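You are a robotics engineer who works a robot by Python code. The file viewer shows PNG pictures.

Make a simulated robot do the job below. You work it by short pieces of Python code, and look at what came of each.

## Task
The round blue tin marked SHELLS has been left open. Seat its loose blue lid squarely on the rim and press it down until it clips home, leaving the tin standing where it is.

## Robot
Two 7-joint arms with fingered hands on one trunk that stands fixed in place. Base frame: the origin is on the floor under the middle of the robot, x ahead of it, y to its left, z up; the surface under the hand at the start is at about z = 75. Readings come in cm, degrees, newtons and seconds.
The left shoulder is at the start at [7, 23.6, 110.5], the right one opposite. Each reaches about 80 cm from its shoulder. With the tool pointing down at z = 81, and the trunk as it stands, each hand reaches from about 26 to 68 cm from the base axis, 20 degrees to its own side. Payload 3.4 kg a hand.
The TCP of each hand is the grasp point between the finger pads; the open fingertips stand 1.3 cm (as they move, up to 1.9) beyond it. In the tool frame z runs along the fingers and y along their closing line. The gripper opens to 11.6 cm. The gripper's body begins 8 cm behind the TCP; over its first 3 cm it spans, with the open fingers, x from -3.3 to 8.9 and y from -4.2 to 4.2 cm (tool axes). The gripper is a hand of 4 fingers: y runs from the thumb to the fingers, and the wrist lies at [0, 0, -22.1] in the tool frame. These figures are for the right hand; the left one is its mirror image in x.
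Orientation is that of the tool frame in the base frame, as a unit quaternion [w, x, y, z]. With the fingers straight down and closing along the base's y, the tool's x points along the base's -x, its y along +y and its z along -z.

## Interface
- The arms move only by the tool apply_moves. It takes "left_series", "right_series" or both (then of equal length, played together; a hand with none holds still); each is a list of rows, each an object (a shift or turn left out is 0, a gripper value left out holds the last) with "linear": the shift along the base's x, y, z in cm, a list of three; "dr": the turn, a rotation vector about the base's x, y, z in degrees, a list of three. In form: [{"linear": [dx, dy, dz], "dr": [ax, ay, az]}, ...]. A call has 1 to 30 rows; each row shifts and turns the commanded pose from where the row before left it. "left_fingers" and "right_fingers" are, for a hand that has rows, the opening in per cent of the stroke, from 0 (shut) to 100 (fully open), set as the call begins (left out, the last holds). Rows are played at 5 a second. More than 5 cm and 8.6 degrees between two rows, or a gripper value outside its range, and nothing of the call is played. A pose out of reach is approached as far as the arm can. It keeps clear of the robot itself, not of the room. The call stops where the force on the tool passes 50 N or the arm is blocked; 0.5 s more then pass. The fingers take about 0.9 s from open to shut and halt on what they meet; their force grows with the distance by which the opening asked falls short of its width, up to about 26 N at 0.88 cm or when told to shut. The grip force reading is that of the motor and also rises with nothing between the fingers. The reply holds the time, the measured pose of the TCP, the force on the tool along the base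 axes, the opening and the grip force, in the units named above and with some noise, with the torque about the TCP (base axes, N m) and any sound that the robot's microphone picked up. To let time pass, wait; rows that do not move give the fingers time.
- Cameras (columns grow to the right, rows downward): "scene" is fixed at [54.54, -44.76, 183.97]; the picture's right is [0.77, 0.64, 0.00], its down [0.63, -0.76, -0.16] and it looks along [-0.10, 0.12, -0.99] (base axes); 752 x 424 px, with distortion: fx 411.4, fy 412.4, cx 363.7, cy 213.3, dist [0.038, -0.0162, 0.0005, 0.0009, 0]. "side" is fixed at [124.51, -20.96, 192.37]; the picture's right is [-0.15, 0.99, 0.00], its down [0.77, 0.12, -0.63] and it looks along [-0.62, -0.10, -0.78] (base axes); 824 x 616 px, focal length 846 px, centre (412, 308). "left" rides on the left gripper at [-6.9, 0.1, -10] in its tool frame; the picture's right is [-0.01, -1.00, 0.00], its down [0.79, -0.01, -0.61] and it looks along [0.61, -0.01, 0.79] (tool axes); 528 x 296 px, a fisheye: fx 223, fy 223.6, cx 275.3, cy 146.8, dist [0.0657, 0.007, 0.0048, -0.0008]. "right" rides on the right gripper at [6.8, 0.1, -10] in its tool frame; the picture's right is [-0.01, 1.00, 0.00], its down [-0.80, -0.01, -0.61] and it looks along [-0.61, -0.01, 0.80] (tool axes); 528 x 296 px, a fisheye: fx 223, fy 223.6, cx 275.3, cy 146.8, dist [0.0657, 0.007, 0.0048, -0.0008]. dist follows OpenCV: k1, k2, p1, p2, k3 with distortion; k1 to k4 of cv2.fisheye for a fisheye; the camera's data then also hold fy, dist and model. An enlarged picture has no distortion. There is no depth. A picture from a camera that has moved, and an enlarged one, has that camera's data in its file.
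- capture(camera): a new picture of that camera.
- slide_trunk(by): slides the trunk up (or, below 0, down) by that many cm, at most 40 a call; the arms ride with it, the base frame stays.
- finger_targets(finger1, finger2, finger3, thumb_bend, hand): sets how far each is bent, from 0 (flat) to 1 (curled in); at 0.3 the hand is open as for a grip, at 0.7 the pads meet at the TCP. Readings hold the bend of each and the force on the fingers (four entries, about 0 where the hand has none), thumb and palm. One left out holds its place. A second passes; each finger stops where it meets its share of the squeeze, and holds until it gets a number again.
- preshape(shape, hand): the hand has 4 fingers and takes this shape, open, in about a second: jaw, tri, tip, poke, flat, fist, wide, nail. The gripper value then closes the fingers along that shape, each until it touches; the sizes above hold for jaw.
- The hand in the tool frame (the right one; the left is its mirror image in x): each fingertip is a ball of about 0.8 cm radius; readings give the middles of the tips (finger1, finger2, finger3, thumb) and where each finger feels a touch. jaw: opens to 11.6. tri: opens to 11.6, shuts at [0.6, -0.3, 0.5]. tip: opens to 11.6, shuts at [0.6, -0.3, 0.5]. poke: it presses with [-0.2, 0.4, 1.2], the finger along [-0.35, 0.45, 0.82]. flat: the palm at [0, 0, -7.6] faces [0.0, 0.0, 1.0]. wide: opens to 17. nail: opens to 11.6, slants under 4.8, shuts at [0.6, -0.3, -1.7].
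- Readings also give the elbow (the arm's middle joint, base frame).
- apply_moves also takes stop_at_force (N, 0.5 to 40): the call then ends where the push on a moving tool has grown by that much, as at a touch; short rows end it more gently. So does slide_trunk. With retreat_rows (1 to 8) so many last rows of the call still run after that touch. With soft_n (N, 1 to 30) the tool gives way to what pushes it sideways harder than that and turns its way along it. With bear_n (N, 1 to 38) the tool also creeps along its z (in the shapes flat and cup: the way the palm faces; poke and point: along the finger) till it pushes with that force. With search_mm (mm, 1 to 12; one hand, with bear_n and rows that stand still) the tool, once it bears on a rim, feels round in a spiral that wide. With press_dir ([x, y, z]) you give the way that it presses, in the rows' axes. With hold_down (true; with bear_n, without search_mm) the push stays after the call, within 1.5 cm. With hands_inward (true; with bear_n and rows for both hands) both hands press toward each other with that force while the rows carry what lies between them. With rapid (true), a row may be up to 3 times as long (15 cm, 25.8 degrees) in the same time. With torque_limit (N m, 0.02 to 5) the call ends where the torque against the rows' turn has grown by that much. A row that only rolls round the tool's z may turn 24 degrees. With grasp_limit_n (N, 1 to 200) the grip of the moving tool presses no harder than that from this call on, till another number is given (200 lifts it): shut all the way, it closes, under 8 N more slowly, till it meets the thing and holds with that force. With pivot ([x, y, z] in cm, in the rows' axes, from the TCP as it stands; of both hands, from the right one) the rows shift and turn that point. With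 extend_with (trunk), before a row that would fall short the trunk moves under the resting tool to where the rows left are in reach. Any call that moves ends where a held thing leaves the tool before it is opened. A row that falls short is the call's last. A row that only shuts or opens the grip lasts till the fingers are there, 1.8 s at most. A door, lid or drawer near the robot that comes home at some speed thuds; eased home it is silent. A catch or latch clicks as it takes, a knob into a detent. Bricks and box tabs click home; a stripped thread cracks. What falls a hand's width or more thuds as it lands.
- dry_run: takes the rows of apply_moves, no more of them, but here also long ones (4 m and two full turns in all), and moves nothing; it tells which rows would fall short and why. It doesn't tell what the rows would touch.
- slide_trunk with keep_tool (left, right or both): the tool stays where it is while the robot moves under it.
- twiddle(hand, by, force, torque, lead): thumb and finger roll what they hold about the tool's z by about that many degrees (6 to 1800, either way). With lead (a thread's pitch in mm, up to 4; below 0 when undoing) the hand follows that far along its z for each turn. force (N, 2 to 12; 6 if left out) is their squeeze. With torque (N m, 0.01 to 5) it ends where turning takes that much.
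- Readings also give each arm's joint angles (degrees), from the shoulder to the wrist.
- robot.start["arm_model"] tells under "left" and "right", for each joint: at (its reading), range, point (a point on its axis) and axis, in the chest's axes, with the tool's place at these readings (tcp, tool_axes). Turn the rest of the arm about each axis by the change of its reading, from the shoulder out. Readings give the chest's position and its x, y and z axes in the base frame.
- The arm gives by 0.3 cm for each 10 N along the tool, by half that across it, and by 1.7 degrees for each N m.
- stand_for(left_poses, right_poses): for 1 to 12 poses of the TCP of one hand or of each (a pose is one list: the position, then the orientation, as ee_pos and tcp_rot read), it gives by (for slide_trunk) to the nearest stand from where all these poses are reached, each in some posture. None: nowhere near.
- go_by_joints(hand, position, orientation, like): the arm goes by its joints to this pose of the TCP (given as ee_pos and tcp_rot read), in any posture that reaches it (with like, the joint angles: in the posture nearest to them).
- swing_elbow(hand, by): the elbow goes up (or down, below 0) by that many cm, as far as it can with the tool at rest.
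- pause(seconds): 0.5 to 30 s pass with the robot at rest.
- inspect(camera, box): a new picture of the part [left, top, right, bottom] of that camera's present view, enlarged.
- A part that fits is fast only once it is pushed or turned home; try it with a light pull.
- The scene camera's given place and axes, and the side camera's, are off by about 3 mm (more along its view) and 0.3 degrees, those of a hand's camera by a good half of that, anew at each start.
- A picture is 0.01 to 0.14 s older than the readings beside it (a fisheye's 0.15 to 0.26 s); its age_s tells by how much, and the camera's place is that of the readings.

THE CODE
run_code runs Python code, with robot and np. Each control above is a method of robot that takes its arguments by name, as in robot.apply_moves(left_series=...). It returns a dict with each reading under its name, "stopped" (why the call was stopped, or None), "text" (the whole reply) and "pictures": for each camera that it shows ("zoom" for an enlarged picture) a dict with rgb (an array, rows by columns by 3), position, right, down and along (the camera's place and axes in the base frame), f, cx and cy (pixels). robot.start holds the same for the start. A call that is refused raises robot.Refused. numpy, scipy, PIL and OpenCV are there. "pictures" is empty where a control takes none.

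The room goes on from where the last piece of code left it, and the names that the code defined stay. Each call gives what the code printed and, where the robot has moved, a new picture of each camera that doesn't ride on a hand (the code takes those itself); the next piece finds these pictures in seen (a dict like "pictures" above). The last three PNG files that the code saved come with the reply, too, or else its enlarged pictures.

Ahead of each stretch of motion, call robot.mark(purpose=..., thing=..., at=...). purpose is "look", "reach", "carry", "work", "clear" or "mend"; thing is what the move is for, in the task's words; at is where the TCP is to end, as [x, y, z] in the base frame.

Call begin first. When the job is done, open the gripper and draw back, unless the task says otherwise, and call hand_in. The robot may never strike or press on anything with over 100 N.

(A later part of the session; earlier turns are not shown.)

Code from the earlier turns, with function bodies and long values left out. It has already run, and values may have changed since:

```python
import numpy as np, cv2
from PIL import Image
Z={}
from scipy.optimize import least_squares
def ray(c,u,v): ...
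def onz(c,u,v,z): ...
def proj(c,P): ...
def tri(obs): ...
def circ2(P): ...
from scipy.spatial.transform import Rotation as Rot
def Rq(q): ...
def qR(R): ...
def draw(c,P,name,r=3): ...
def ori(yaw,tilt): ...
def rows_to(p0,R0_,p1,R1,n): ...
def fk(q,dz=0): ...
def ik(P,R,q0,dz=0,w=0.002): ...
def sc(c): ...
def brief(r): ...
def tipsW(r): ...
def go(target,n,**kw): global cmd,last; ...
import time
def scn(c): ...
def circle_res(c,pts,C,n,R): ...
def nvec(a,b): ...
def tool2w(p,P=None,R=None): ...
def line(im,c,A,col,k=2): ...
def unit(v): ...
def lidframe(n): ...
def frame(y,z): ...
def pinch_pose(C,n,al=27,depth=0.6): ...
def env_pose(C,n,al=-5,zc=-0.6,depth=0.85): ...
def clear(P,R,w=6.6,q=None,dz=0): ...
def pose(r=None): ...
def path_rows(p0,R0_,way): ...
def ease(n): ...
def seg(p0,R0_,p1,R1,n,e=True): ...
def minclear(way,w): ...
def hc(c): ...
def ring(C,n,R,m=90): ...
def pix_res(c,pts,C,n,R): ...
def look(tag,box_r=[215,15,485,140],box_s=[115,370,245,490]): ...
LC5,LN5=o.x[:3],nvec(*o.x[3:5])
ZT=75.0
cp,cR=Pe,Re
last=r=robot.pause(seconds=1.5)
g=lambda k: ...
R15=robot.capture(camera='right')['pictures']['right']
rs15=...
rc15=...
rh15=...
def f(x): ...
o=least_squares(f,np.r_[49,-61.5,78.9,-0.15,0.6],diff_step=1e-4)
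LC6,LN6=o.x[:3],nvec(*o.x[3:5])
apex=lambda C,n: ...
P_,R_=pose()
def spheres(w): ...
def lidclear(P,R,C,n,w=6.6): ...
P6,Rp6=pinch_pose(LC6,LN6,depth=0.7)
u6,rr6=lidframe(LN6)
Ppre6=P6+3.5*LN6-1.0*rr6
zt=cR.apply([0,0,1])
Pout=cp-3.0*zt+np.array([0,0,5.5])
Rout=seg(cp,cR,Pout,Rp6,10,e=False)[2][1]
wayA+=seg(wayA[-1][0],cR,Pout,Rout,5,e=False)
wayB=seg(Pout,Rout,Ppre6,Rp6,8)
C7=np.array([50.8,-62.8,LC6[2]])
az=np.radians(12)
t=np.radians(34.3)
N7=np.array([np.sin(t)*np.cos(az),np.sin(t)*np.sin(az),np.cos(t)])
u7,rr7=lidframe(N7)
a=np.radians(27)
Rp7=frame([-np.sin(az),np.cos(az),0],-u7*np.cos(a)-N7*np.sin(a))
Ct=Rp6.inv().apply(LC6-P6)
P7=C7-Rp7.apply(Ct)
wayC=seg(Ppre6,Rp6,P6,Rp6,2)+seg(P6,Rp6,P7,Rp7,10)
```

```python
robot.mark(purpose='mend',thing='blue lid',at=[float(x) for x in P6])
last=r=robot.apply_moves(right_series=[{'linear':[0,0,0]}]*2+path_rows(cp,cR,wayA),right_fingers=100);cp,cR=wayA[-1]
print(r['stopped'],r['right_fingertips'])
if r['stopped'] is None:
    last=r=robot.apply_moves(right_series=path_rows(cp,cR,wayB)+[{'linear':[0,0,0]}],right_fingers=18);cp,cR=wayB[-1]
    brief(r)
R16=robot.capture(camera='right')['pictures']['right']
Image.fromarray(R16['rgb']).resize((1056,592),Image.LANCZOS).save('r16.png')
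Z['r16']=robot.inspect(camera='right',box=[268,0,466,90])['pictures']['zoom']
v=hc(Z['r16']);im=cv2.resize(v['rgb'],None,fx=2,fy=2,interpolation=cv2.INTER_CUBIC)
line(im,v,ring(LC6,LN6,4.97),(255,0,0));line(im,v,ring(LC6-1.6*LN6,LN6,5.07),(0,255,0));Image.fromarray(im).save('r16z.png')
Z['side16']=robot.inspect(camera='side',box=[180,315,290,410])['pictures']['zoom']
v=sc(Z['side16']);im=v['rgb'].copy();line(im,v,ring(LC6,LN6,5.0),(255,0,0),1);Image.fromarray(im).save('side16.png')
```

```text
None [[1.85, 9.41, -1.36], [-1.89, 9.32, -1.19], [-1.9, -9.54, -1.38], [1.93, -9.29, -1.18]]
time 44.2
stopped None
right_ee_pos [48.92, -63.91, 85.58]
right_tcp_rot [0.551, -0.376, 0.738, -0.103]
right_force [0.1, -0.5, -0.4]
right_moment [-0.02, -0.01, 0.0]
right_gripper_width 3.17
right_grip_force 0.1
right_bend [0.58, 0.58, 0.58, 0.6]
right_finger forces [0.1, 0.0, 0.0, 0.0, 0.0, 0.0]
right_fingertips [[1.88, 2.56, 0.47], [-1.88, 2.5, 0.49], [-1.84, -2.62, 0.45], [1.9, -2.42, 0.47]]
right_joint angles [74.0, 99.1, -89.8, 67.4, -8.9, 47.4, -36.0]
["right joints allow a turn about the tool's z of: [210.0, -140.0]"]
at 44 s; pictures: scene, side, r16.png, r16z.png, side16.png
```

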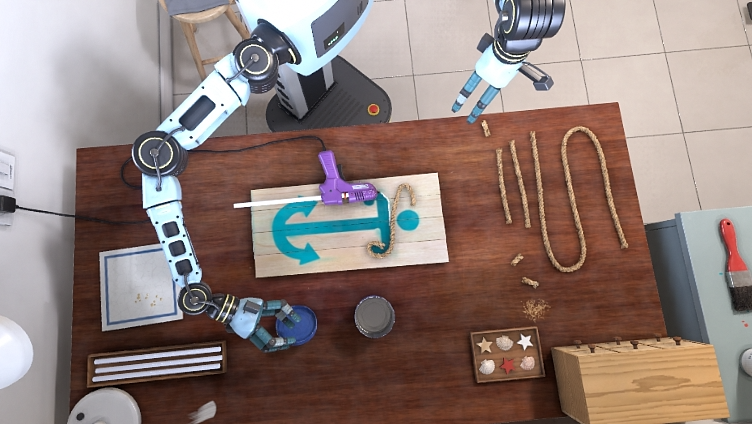

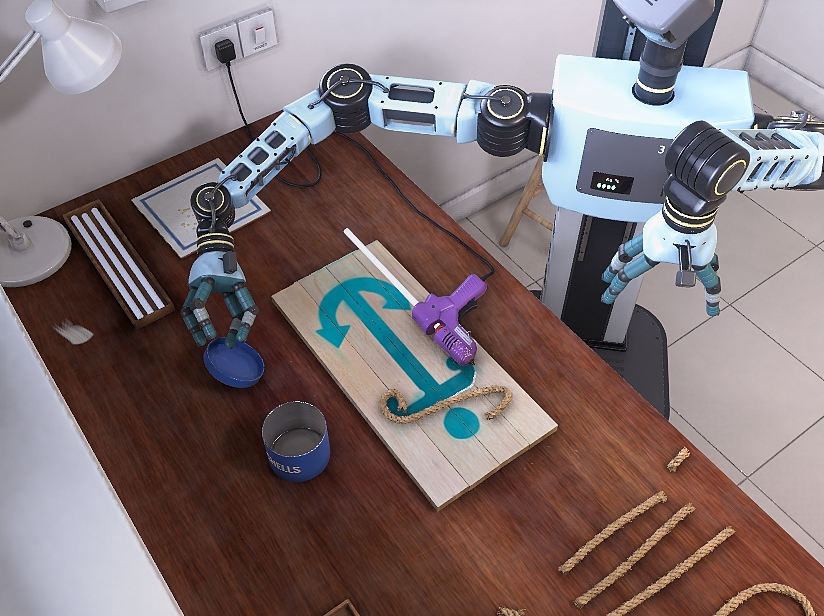

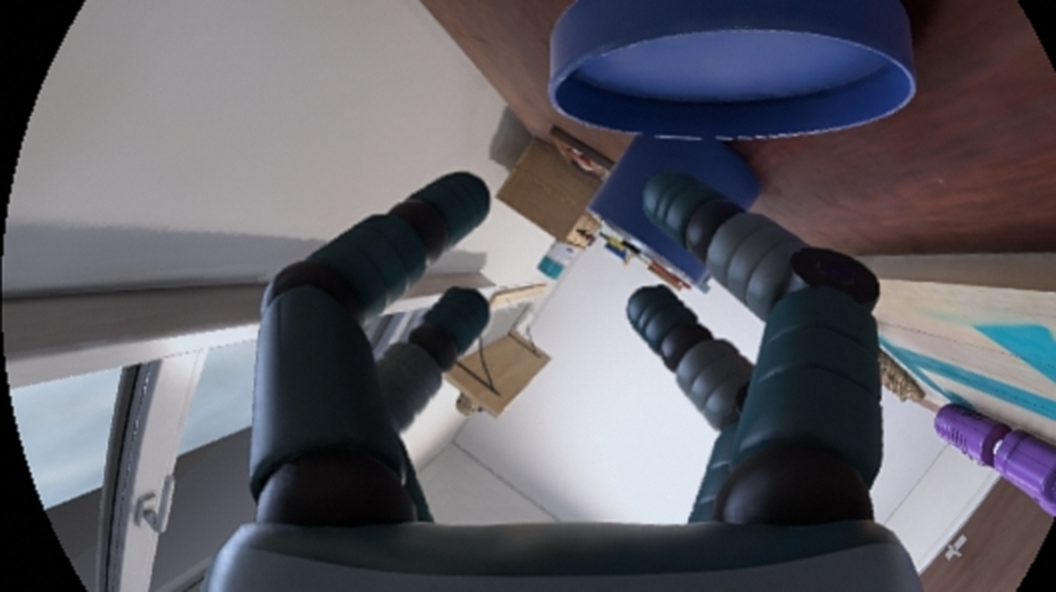

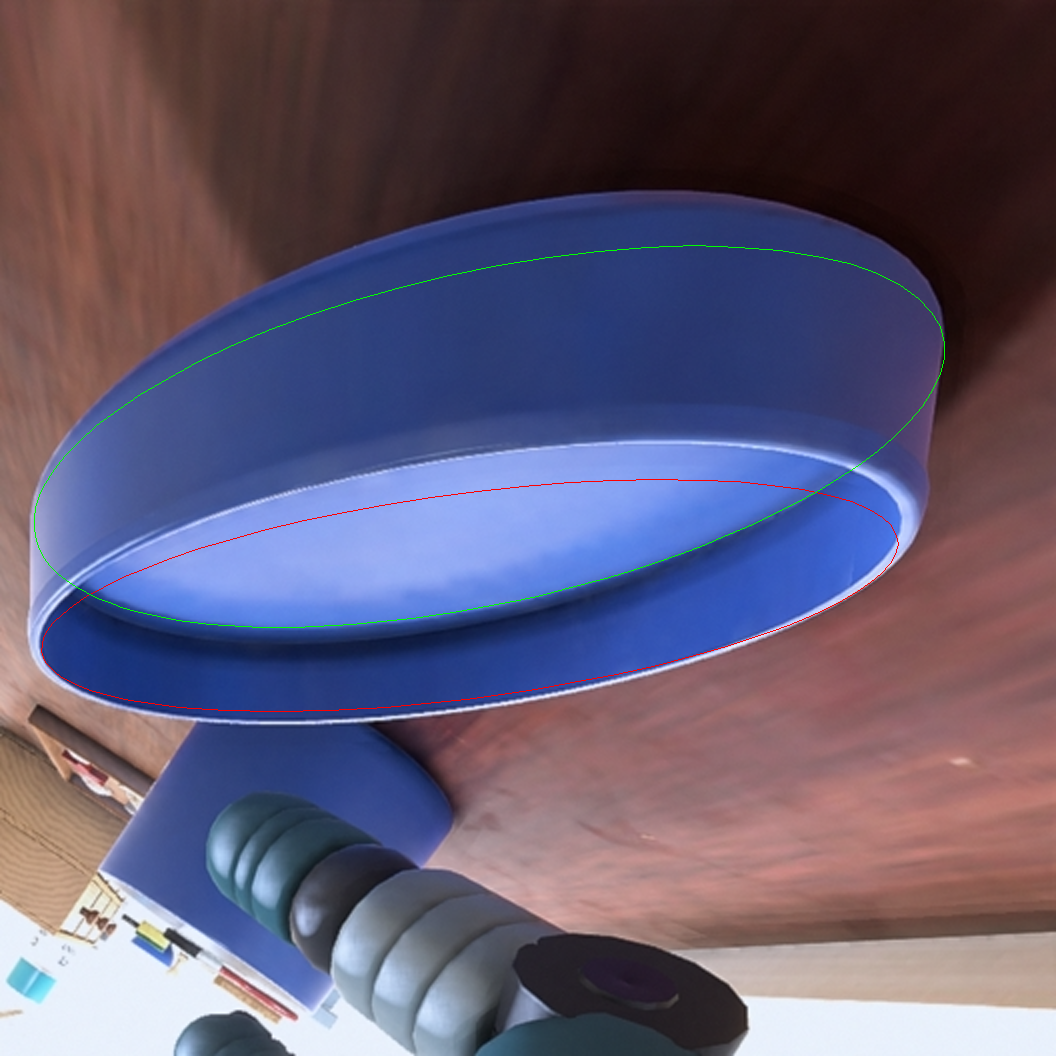

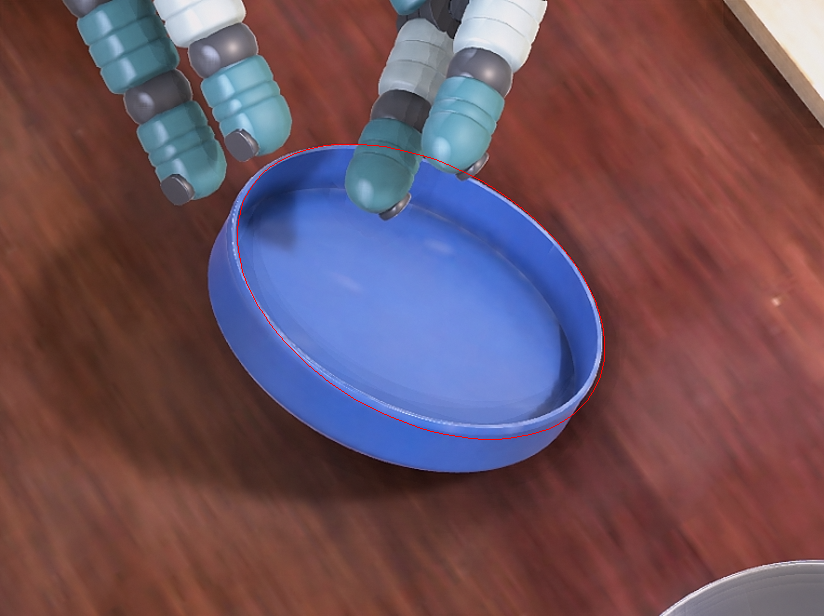

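```python
rp16=np.array([(36,640),(55,600),(110,560),(200,520),(310,486),(420,461),(540,445),(660,441),(780,449),(860,470),(900,495),(910,522),(895,562),(840,606),(740,649),(600,688),(450,713),(300,722),(170,714),(85,692),(48,668)])/2
rs16=[(232,222),(243,188),(280,157),(335,145),(500,193),(560,248),(593,300),(602,345),(592,385),(562,414),(500,427),(430,420),(360,394),(300,352),(256,300),(238,260)]
def f(x):
    n=nvec(*x[3:5])
    return np.r_[0.4*np.array(circle_res(sc(Z['side16']),rs16,x[:3],n,4.98)),pix_res(hc(Z['r16']),rp16,x[:3],n,4.93)]
o=least_squares(f,np.r_[LC6,LN6[:2]/LN6[2]],diff_step=1e-4)
LC6b,LN6b=o.x[:3],nvec(*o.x[3:5]);print(LC6b,LN6b,np.degrees(np.arccos(LN6b[2])),np.degrees(np.arctan2(LN6b[1],LN6b[0])),np.sqrt(np.mean(o.fun**2)))
P6b,Rp6b=pinch_pose(LC6b,LN6b,depth=0.66);print(P6,P6b)
if np.linalg.norm(P6b-P6)<0.8:
    robot.mark(purpose='mend',thing='blue lid',at=[float(x) for x in P6b])
    way=seg(cp,cR,P6b,Rp6b,6)
    last=r=robot.apply_moves(right_series=path_rows(cp,cR,way)+[{'linear':[0,0,0]}],stop_at_force=3);cp,cR=P6b,Rp6b
    brief(r)
    Z['r17']=robot.inspect(camera='right',box=[215,15,485,140])['pictures']['zoom']
    v=hc(Z['r17']);im=cv2.resize(v['rgb'],None,fx=2,fy=2,interpolation=cv2.INTER_CUBIC)
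    line(im,v,ring(LC6b,LN6b,4.97),(255,0,0));line(im,v,ring(LC6b-1.6*LN6b,LN6b,5.07),(0,255,0));Image.fromarray(im).save('r17z.png')
```

```text
[ 48.44 -62.48  79.01] [-0.34  0.44  0.83] 33.701761317105436 127.23910519386638 0.02563099942690919
[ 50.82 -64.96  82.76] [ 50.9  -64.95  82.8 ]
time 46.2
stopped None
right_ee_pos [50.96, -64.99, 82.79]
right_tcp_rot [0.553, -0.403, 0.725, -0.077]
right_force [0.2, 0.3, -0.2]
right_moment [-0.01, 0.02, -0.01]
right_gripper_width 2.97
right_grip_force 0.0
right_bend [0.59, 0.6, 0.59, 0.6]
right_finger forces [0.1, 0.0, 0.0, 0.0, 0.0, 0.0]
right_fingertips [[1.87, 2.37, 0.51], [-1.93, 2.29, 0.32], [-1.84, -2.35, 0.46], [1.87, -2.33, 0.5]]
right_joint angles [72.1, 86.8, -92.1, 47.6, -3.8, 58.9, -42.2]
["right joints allow a turn about the tool's z of: [210.0, -130.0]"]
at 46 s; pictures: scene, side, r17z.png
```

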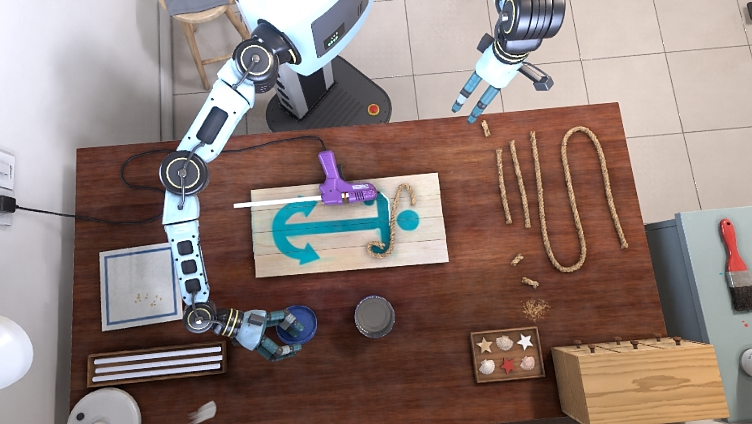

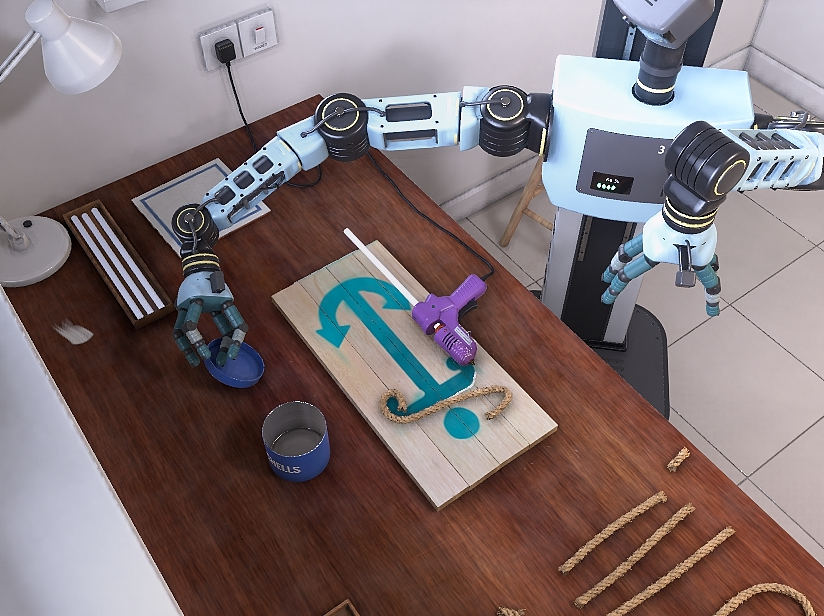

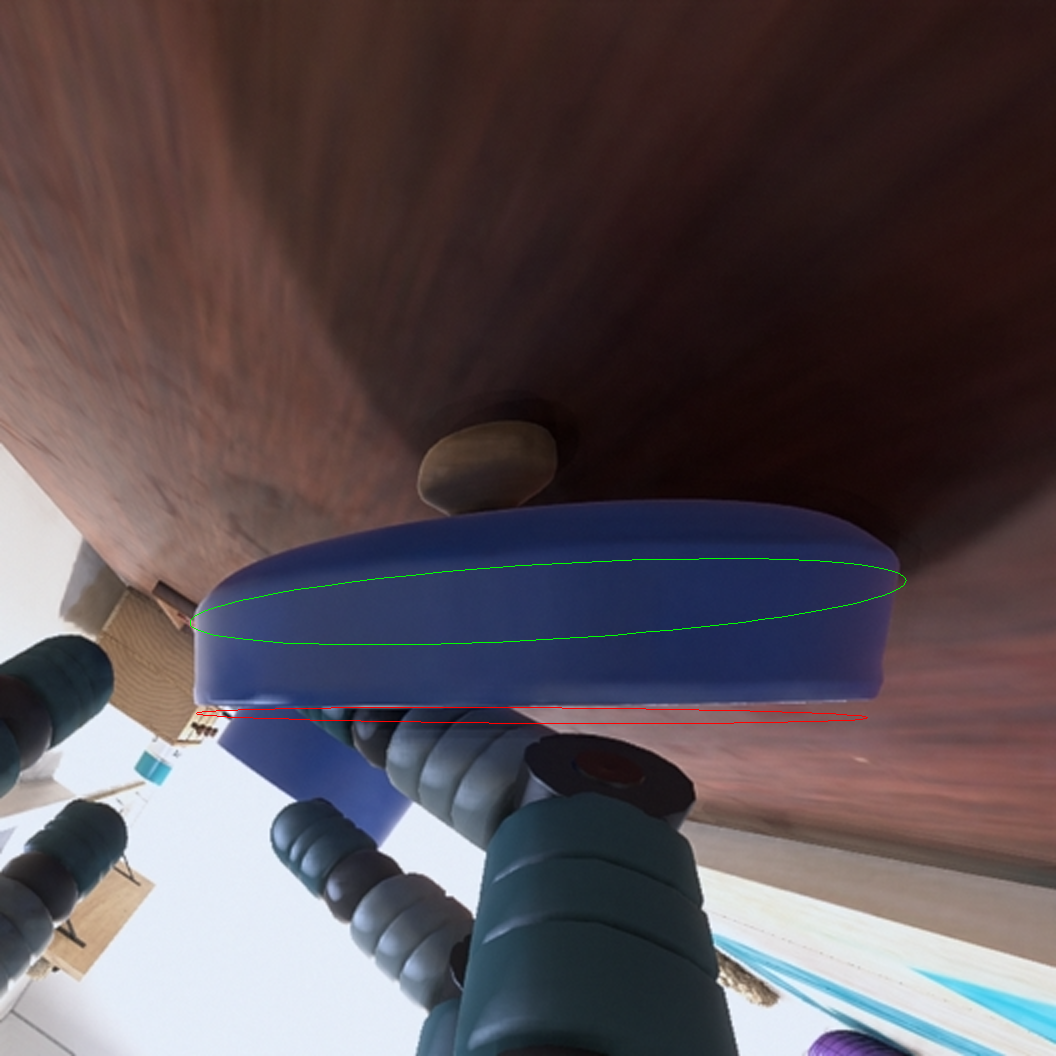

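```python
dp=-0.15*LN6b
last=r=robot.apply_moves(right_series=[{'linear':[float(x) for x in dp]}]+[{'linear':[0,0,0]}]*5,right_fingers=0,grasp_limit_n=200);cp=cp+dp
print(r['stopped'],r['right_finger forces'],r['right_fingertips'])
if min(r['right_finger forces'][0],r['right_finger forces'][4])>10:
    Cl=LC6b-0.15*LN6b
    Ct=cR.inv().apply(Cl-cp);print(Ct)
    C7=np.array([50.8,-62.8,Cl[2]+0.05])
    rv=(Rp7*cR.inv()).as_rotvec();way=[];N=14
    for k,a in zip(range(1,N+1),np.r_[0,ease(N-2),1]):
        R_=Rot.from_rotvec(rv*a)*cR
        h=1.0*min(1,k/2.0,(N-k)/2.5)
        way.append((Cl+(C7-Cl)*a+[0,0,h]-R_.apply(Ct),R_))
    print(minclear(way,0.7))
    robot.mark(purpose='mend',thing='blue lid',at=[float(x) for x in way[-1][0]])
    last=r=robot.apply_moves(right_series=path_rows(cp,cR,way)+[{'linear':[0,0,0]}]);cp,cR=way[-1]
    brief(r)
    Z['r18']=robot.inspect(camera='right',box=[215,15,485,140])['pictures']['zoom']
    v=hc(Z['r18']);im=cv2.resize(v['rgb'],None,fx=2,fy=2,interpolation=cv2.INTER_CUBIC)
    line(im,v,ring(C7,N7,4.97),(255,0,0));line(im,v,ring(C7-1.6*N7,N7,5.07),(0,255,0));Image.fromarray(im).save('r18z.png')
    Z['side18']=robot.inspect(camera='side',box=[170,320,290,420])['pictures']['zoom']
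    v=sc(Z['side18']);im=v['rgb'].copy();line(im,v,ring(C7,N7,5.0),(255,0,0),1);Image.fromarray(im).save('side18.png')
```

```text
None [8.1, 0.0, 0.1, 0.1, 8.2, 0.0] [[1.9, 0.52, 0.41], [-1.9, 0.66, 0.33], [-1.89, -0.37, 0.3], [1.92, -0.79, 0.43]]
at 48 s; pictures: scene, side
```

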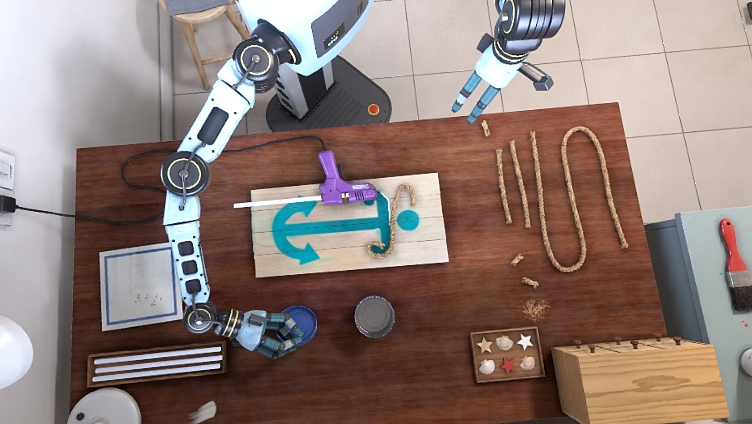

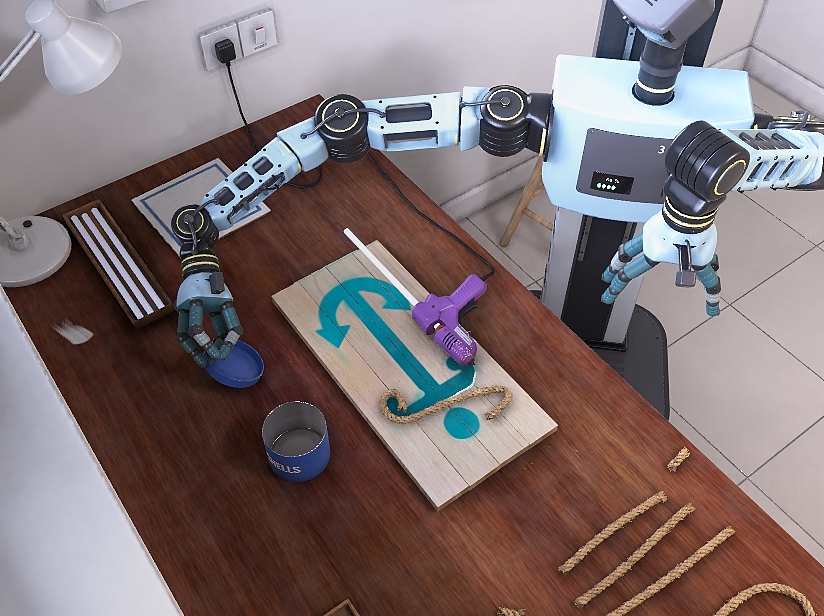

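```python
last=r=robot.pause(seconds=0.5);brief(r)
Z['r18']=robot.inspect(camera='right',box=[215,15,485,140])['pictures']['zoom']
v=hc(Z['r18']);im=cv2.resize(v['rgb'],None,fx=2,fy=2,interpolation=cv2.INTER_CUBIC)
Cl=LC6b-0.15*LN6b
line(im,v,ring(Cl,LN6b,4.97),(255,0,0));line(im,v,ring(Cl-1.6*LN6b,LN6b,5.07),(0,255,0));Image.fromarray(im).save('r18z.png')
```

```text
time 48.6
stopped None
right_ee_pos [50.91, -65.1, 82.59]
right_tcp_rot [0.553, -0.402, 0.725, -0.078]
right_force [0.2, 0.2, 0.7]
right_moment [0.01, 0.0, 0.03]
right_gripper_width 0.17
right_grip_force 14.9
right_bend [0.72, 0.71, 0.72, 0.69]
right_finger forces [12.1, 0.0, 0.0, 0.1, 12.4, 0.0]
right_fingertips [[1.9, 0.52, 0.41], [-1.9, 0.66, 0.33], [-1.89, -0.37, 0.3], [1.88, -0.7, 0.36]]
right_joint angles [71.8, 86.3, -92.1, 46.7, -3.4, 59.2, -42.5]
[]
at 49 s; pictures: scene, side, r18z.png
```

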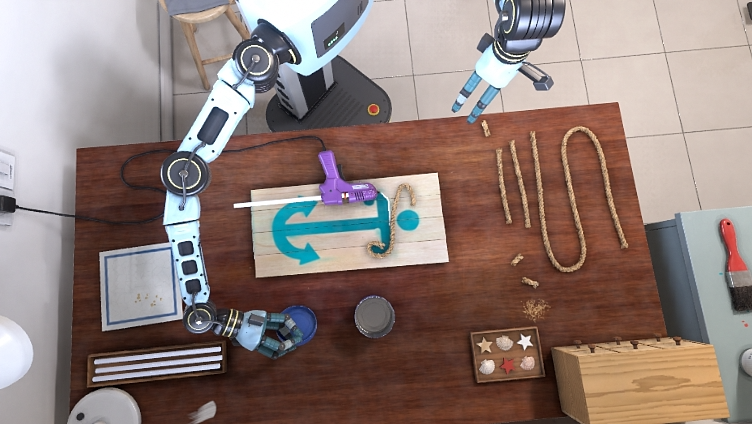

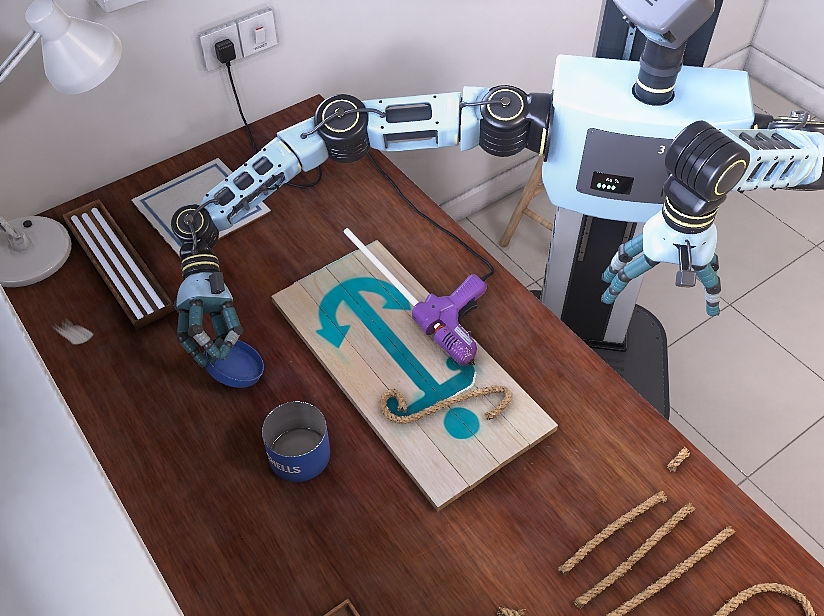

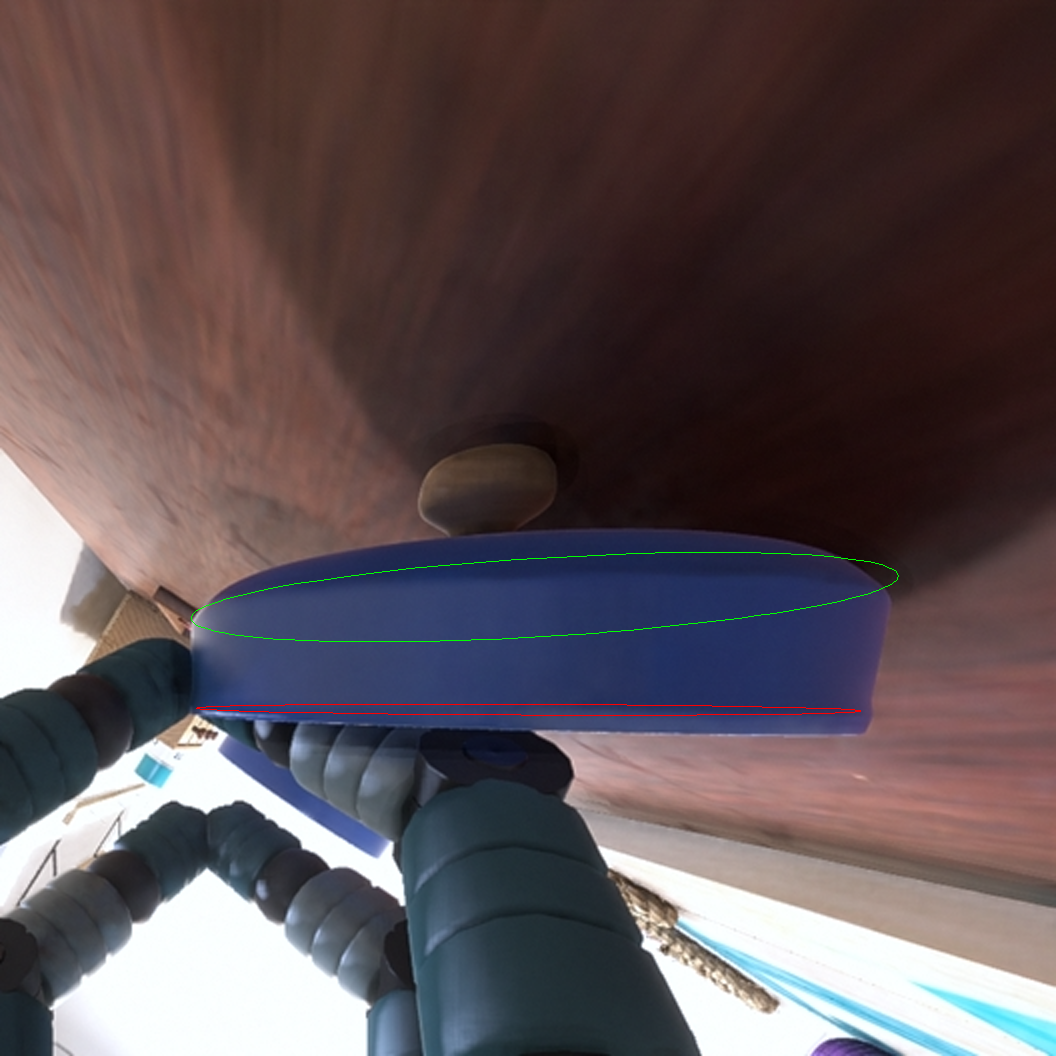

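```python
Cl=LC6b-0.05*LN6b
Ct=cR.inv().apply(Cl-cp);print(Ct)
C7=np.array([50.8,-62.8,78.98])
rv=(Rp7*cR.inv()).as_rotvec();way=[];N=14
for k,a in zip(range(1,N+1),np.r_[0,ease(N-2),1]):
    R_=Rot.from_rotvec(rv*a)*cR
    h=1.0*min(1,k/2.0,(N-k)/2.5)
    way.append((Cl+(C7-Cl)*a+[0,0,h]-R_.apply(Ct),R_))
print(minclear(way,0.7))
robot.mark(purpose='mend',thing='blue lid',at=[float(x) for x in way[-1][0]])
last=r=robot.apply_moves(right_series=path_rows(cp,cR,way)+[{'linear':[0,0,0]}]);cp,cR=way[-1]
brief(r)
Z['r19']=robot.inspect(camera='right',box=[215,15,485,140])['pictures']['zoom']
v=hc(Z['r19']);im=cv2.resize(v['rgb'],None,fx=2,fy=2,interpolation=cv2.INTER_CUBIC)
line(im,v,ring(C7,N7,4.97),(255,0,0));line(im,v,ring(C7-1.6*N7,N7,5.07),(0,255,0));Image.fromarray(im).save('r19z.png')
Z['side19']=robot.inspect(camera='side',box=[170,320,290,420])['pictures']['zoom']
v=sc(Z['side19']);im=v['rgb'].copy();line(im,v,ring(C7,N7,5.0),(255,0,0),1);Image.fromarray(im).save('side19.png')
```

```text
[1.22 4.97 0.1 ]
{'table': 2.5, 'tin': 11.8, 'board': 10.4, 'gun': 20.9, 'wall': 14.8}
time 51.9
stopped None
right_ee_pos [52.9, -67.58, 79.65]
right_tcp_rot [0.246, -0.1, 0.964, 0.024]
right_force [0.9, -0.8, 0.1]
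right_moment [-0.02, 0.02, 0.01]
right_gripper_width 0.13
right_grip_force 26.5
right_bend [0.72, 0.71, 0.72, 0.73]
right_finger forces [23.2, 0.0, 0.0, 0.1, 24.0, 0.1]
right_fingertips [[1.9, 0.52, 0.41], [-1.96, 0.62, 0.35], [-1.83, -0.27, 0.27], [1.75, -0.6, 0.31]]
right_joint angles [89.3, 61.5, -92.1, 17.1, -63.0, 73.3, 29.8]
["right joints allow a turn about the tool's z of: [140.0, -200.0]"]
at 52 s; pictures: scene, side, r19z.png, side19.png
```

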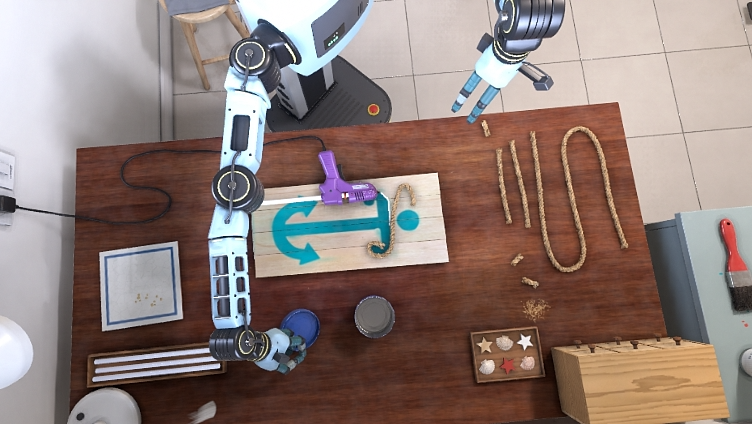

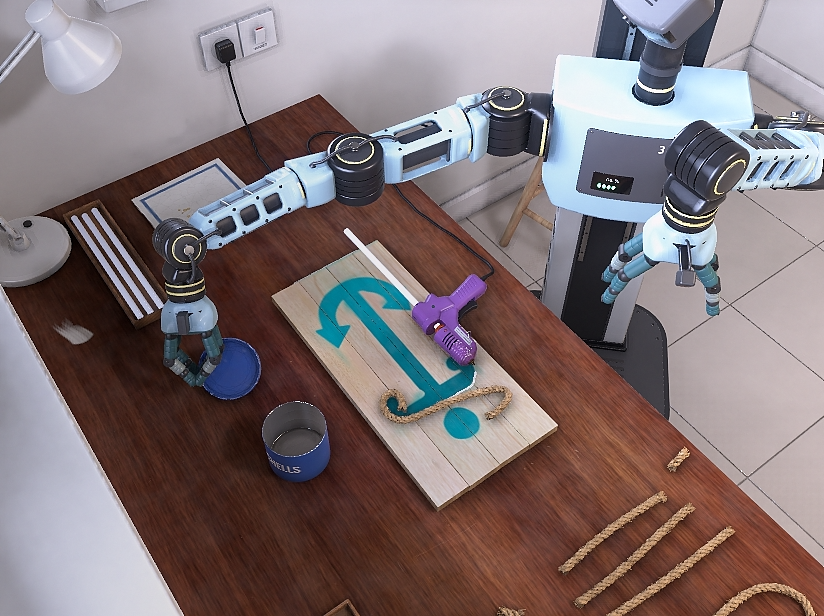

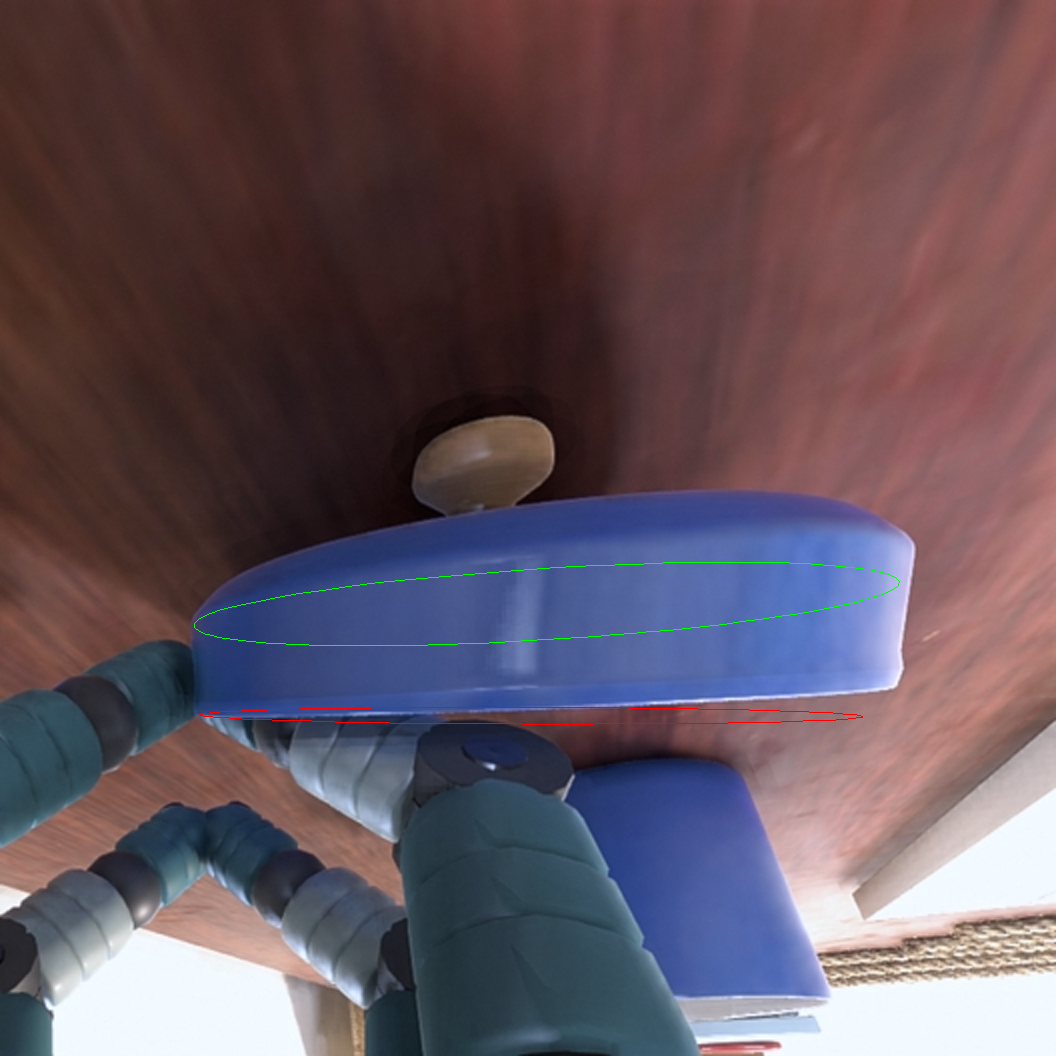

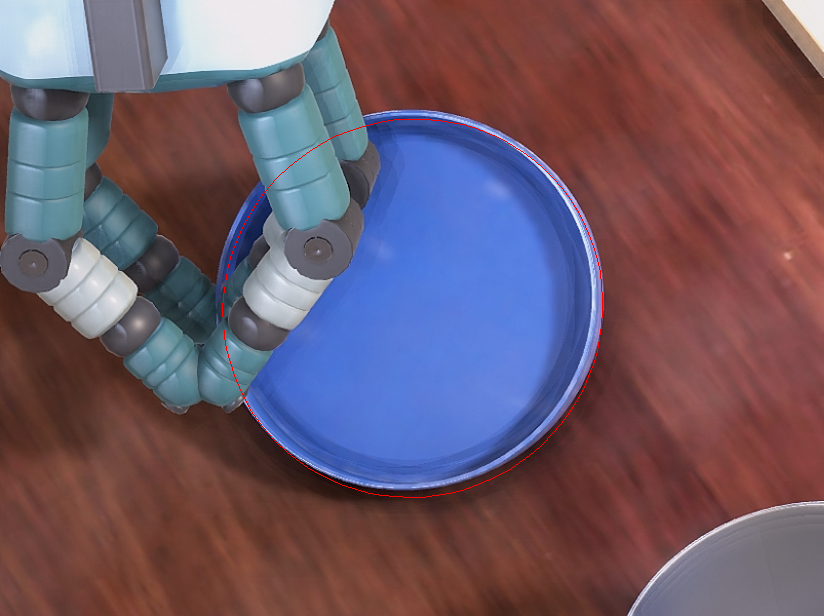

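```python
C7b=C7+np.array([-0.2,-0.1,0])
Pe,Re=env_pose(C7b,N7,al=-6,zc=-0.2,depth=0.88)
Ppe=Pe+4.5*u7+3.2*N7
P_a=cp+np.array([-0.2,0,3.2])
wayA=seg(cp,cR,P_a,cR,4,e=False)
wayB=seg(P_a,cR,Ppe,Re,10)
wayB=[(p+[0,0,1.2*np.sin(np.pi*(k+1)/10)],R_) for k,(p,R_) in enumerate(wayB)]
print([lidclear(p,R_,C7b,N7,2.0) for p,R_ in wayA])
for w in (2,5,7.6): print(w,[lidclear(p,R_,C7b,N7,w) for p,R_ in wayB],minclear(wayB,w))
d=robot.dry_run(right_series=path_rows(cp,cR,wayA+wayB))['text'];print(d)
if 'fall short' not in d and min(lidclear(p,R_,C7b,N7,w) for p,R_ in wayB for w in (2,5,7.6))>0.8:
    robot.mark(purpose='mend',thing='blue lid',at=[float(x) for x in Pe])
    last=r=robot.apply_moves(right_series=[{'linear':[0,0,0]}]*3+path_rows(cp,cR,wayA),right_fingers=15);cp,cR=wayA[-1]
    print(r['stopped'],r['right_fingertips'])
    if r['stopped'] is None:
        last=r=robot.apply_moves(right_series=path_rows(cp,cR,wayB)+[{'linear':[0,0,0]}],right_fingers=78);cp,cR=wayB[-1]
        brief(r)
    Z['r20']=robot.inspect(camera='right',box=[175,0,370,80])['pictures']['zoom']
    v=hc(Z['r20']);im=cv2.resize(v['rgb'],None,fx=2,fy=2,interpolation=cv2.INTER_CUBIC)
    line(im,v,ring(C7b,N7,5.0),(255,0,0));line(im,v,ring(C7b-1.6*N7,N7,5.07),(0,255,0));Image.fromarray(im).save('r20z.png')
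    Z['side20']=robot.inspect(camera='side',box=[180,325,290,420])['pictures']['zoom'];Image.fromarray(Z['side20']['rgb']).save('side20.png')
    Z['scene20']=robot.inspect(camera='scene',box=[266,295,336,365])['pictures']['zoom']
    Image.fromarray(cv2.resize(Z['scene20']['rgb'],None,fx=2,fy=2,interpolation=cv2.INTER_CUBIC)[:,300:1200]).save('scene20.png')
```

```text
[np.float64(-0.8), np.float64(-0.19), np.float64(0.44), np.float64(1.07)]
2 [np.float64(1.39), np.float64(1.69), np.float64(1.95), np.float64(2.14), np.float64(2.24), np.float64(2.26), np.float64(2.2), np.float64(2.05), np.float64(1.8), np.float64(1.53)] {'table': 6.2, 'tin': 11.9, 'board': 6.4, 'gun': 18.6, 'wall': 15.1}
5 [np.float64(1.39), np.float64(1.69), np.float64(1.95), np.float64(2.14), np.float64(2.24), np.float64(2.26), np.float64(2.21), np.float64(2.14), np.float64(2.03), np.float64(1.88)] {'table': 6.2, 'tin': 10.2, 'board': 6.4, 'gun': 18.6, 'wall': 13.9}
7.6 [np.float64(1.67), np.float64(1.94), np.float64(2.16), np.float64(2.42), np.float64(2.71), np.float64(2.99), np.float64(3.25), np.float64(3.44), np.float64(3.57), np.float64(3.6)] {'table': 6.5, 'tin': 8.9, 'board': 6.4, 'gun': 18.6, 'wall': 11.9}
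every row is in reach
right fingertips at the last pose, as now bent (base frame): [[48.7, -62.9, 83.2], [50.4, -62.4, 86.5], [50.5, -63.3, 86.5], [48.9, -63.9, 83.3]]
None [[1.86, 2.1, 0.47], [-1.86, 2.04, 0.43], [-1.89, -2.01, 0.39], [1.76, -2.14, 0.5]]
time 59.1
stopped None
right_ee_pos [49.41, -63.15, 85.02]
right_tcp_rot [0.508, -0.089, 0.855, 0.055]
right_force [0.1, 1.0, 0.3]
right_moment [-0.02, 0.0, 0.01]
right_gripper_width 13.13
right_grip_force 0.0
right_bend [0.22, 0.21, 0.22, 0.3]
right_finger forces [0.1, 0.0, 0.0, 0.1, 0.0, 0.0]
right_fingertips [[1.87, 7.31, 0.05], [-1.92, 7.39, 0.03], [-1.88, -7.39, 0.03], [1.8, -7.55, -0.01]]
right_joint angles [91.6, 101.2, -99.3, 74.8, -33.1, 41.9, 22.4]
["right joints allow a turn about the tool's z of: [150.0, -200.0]"]
at 59 s; pictures: scene, side, r20z.png, side20.png, scene20.png
```

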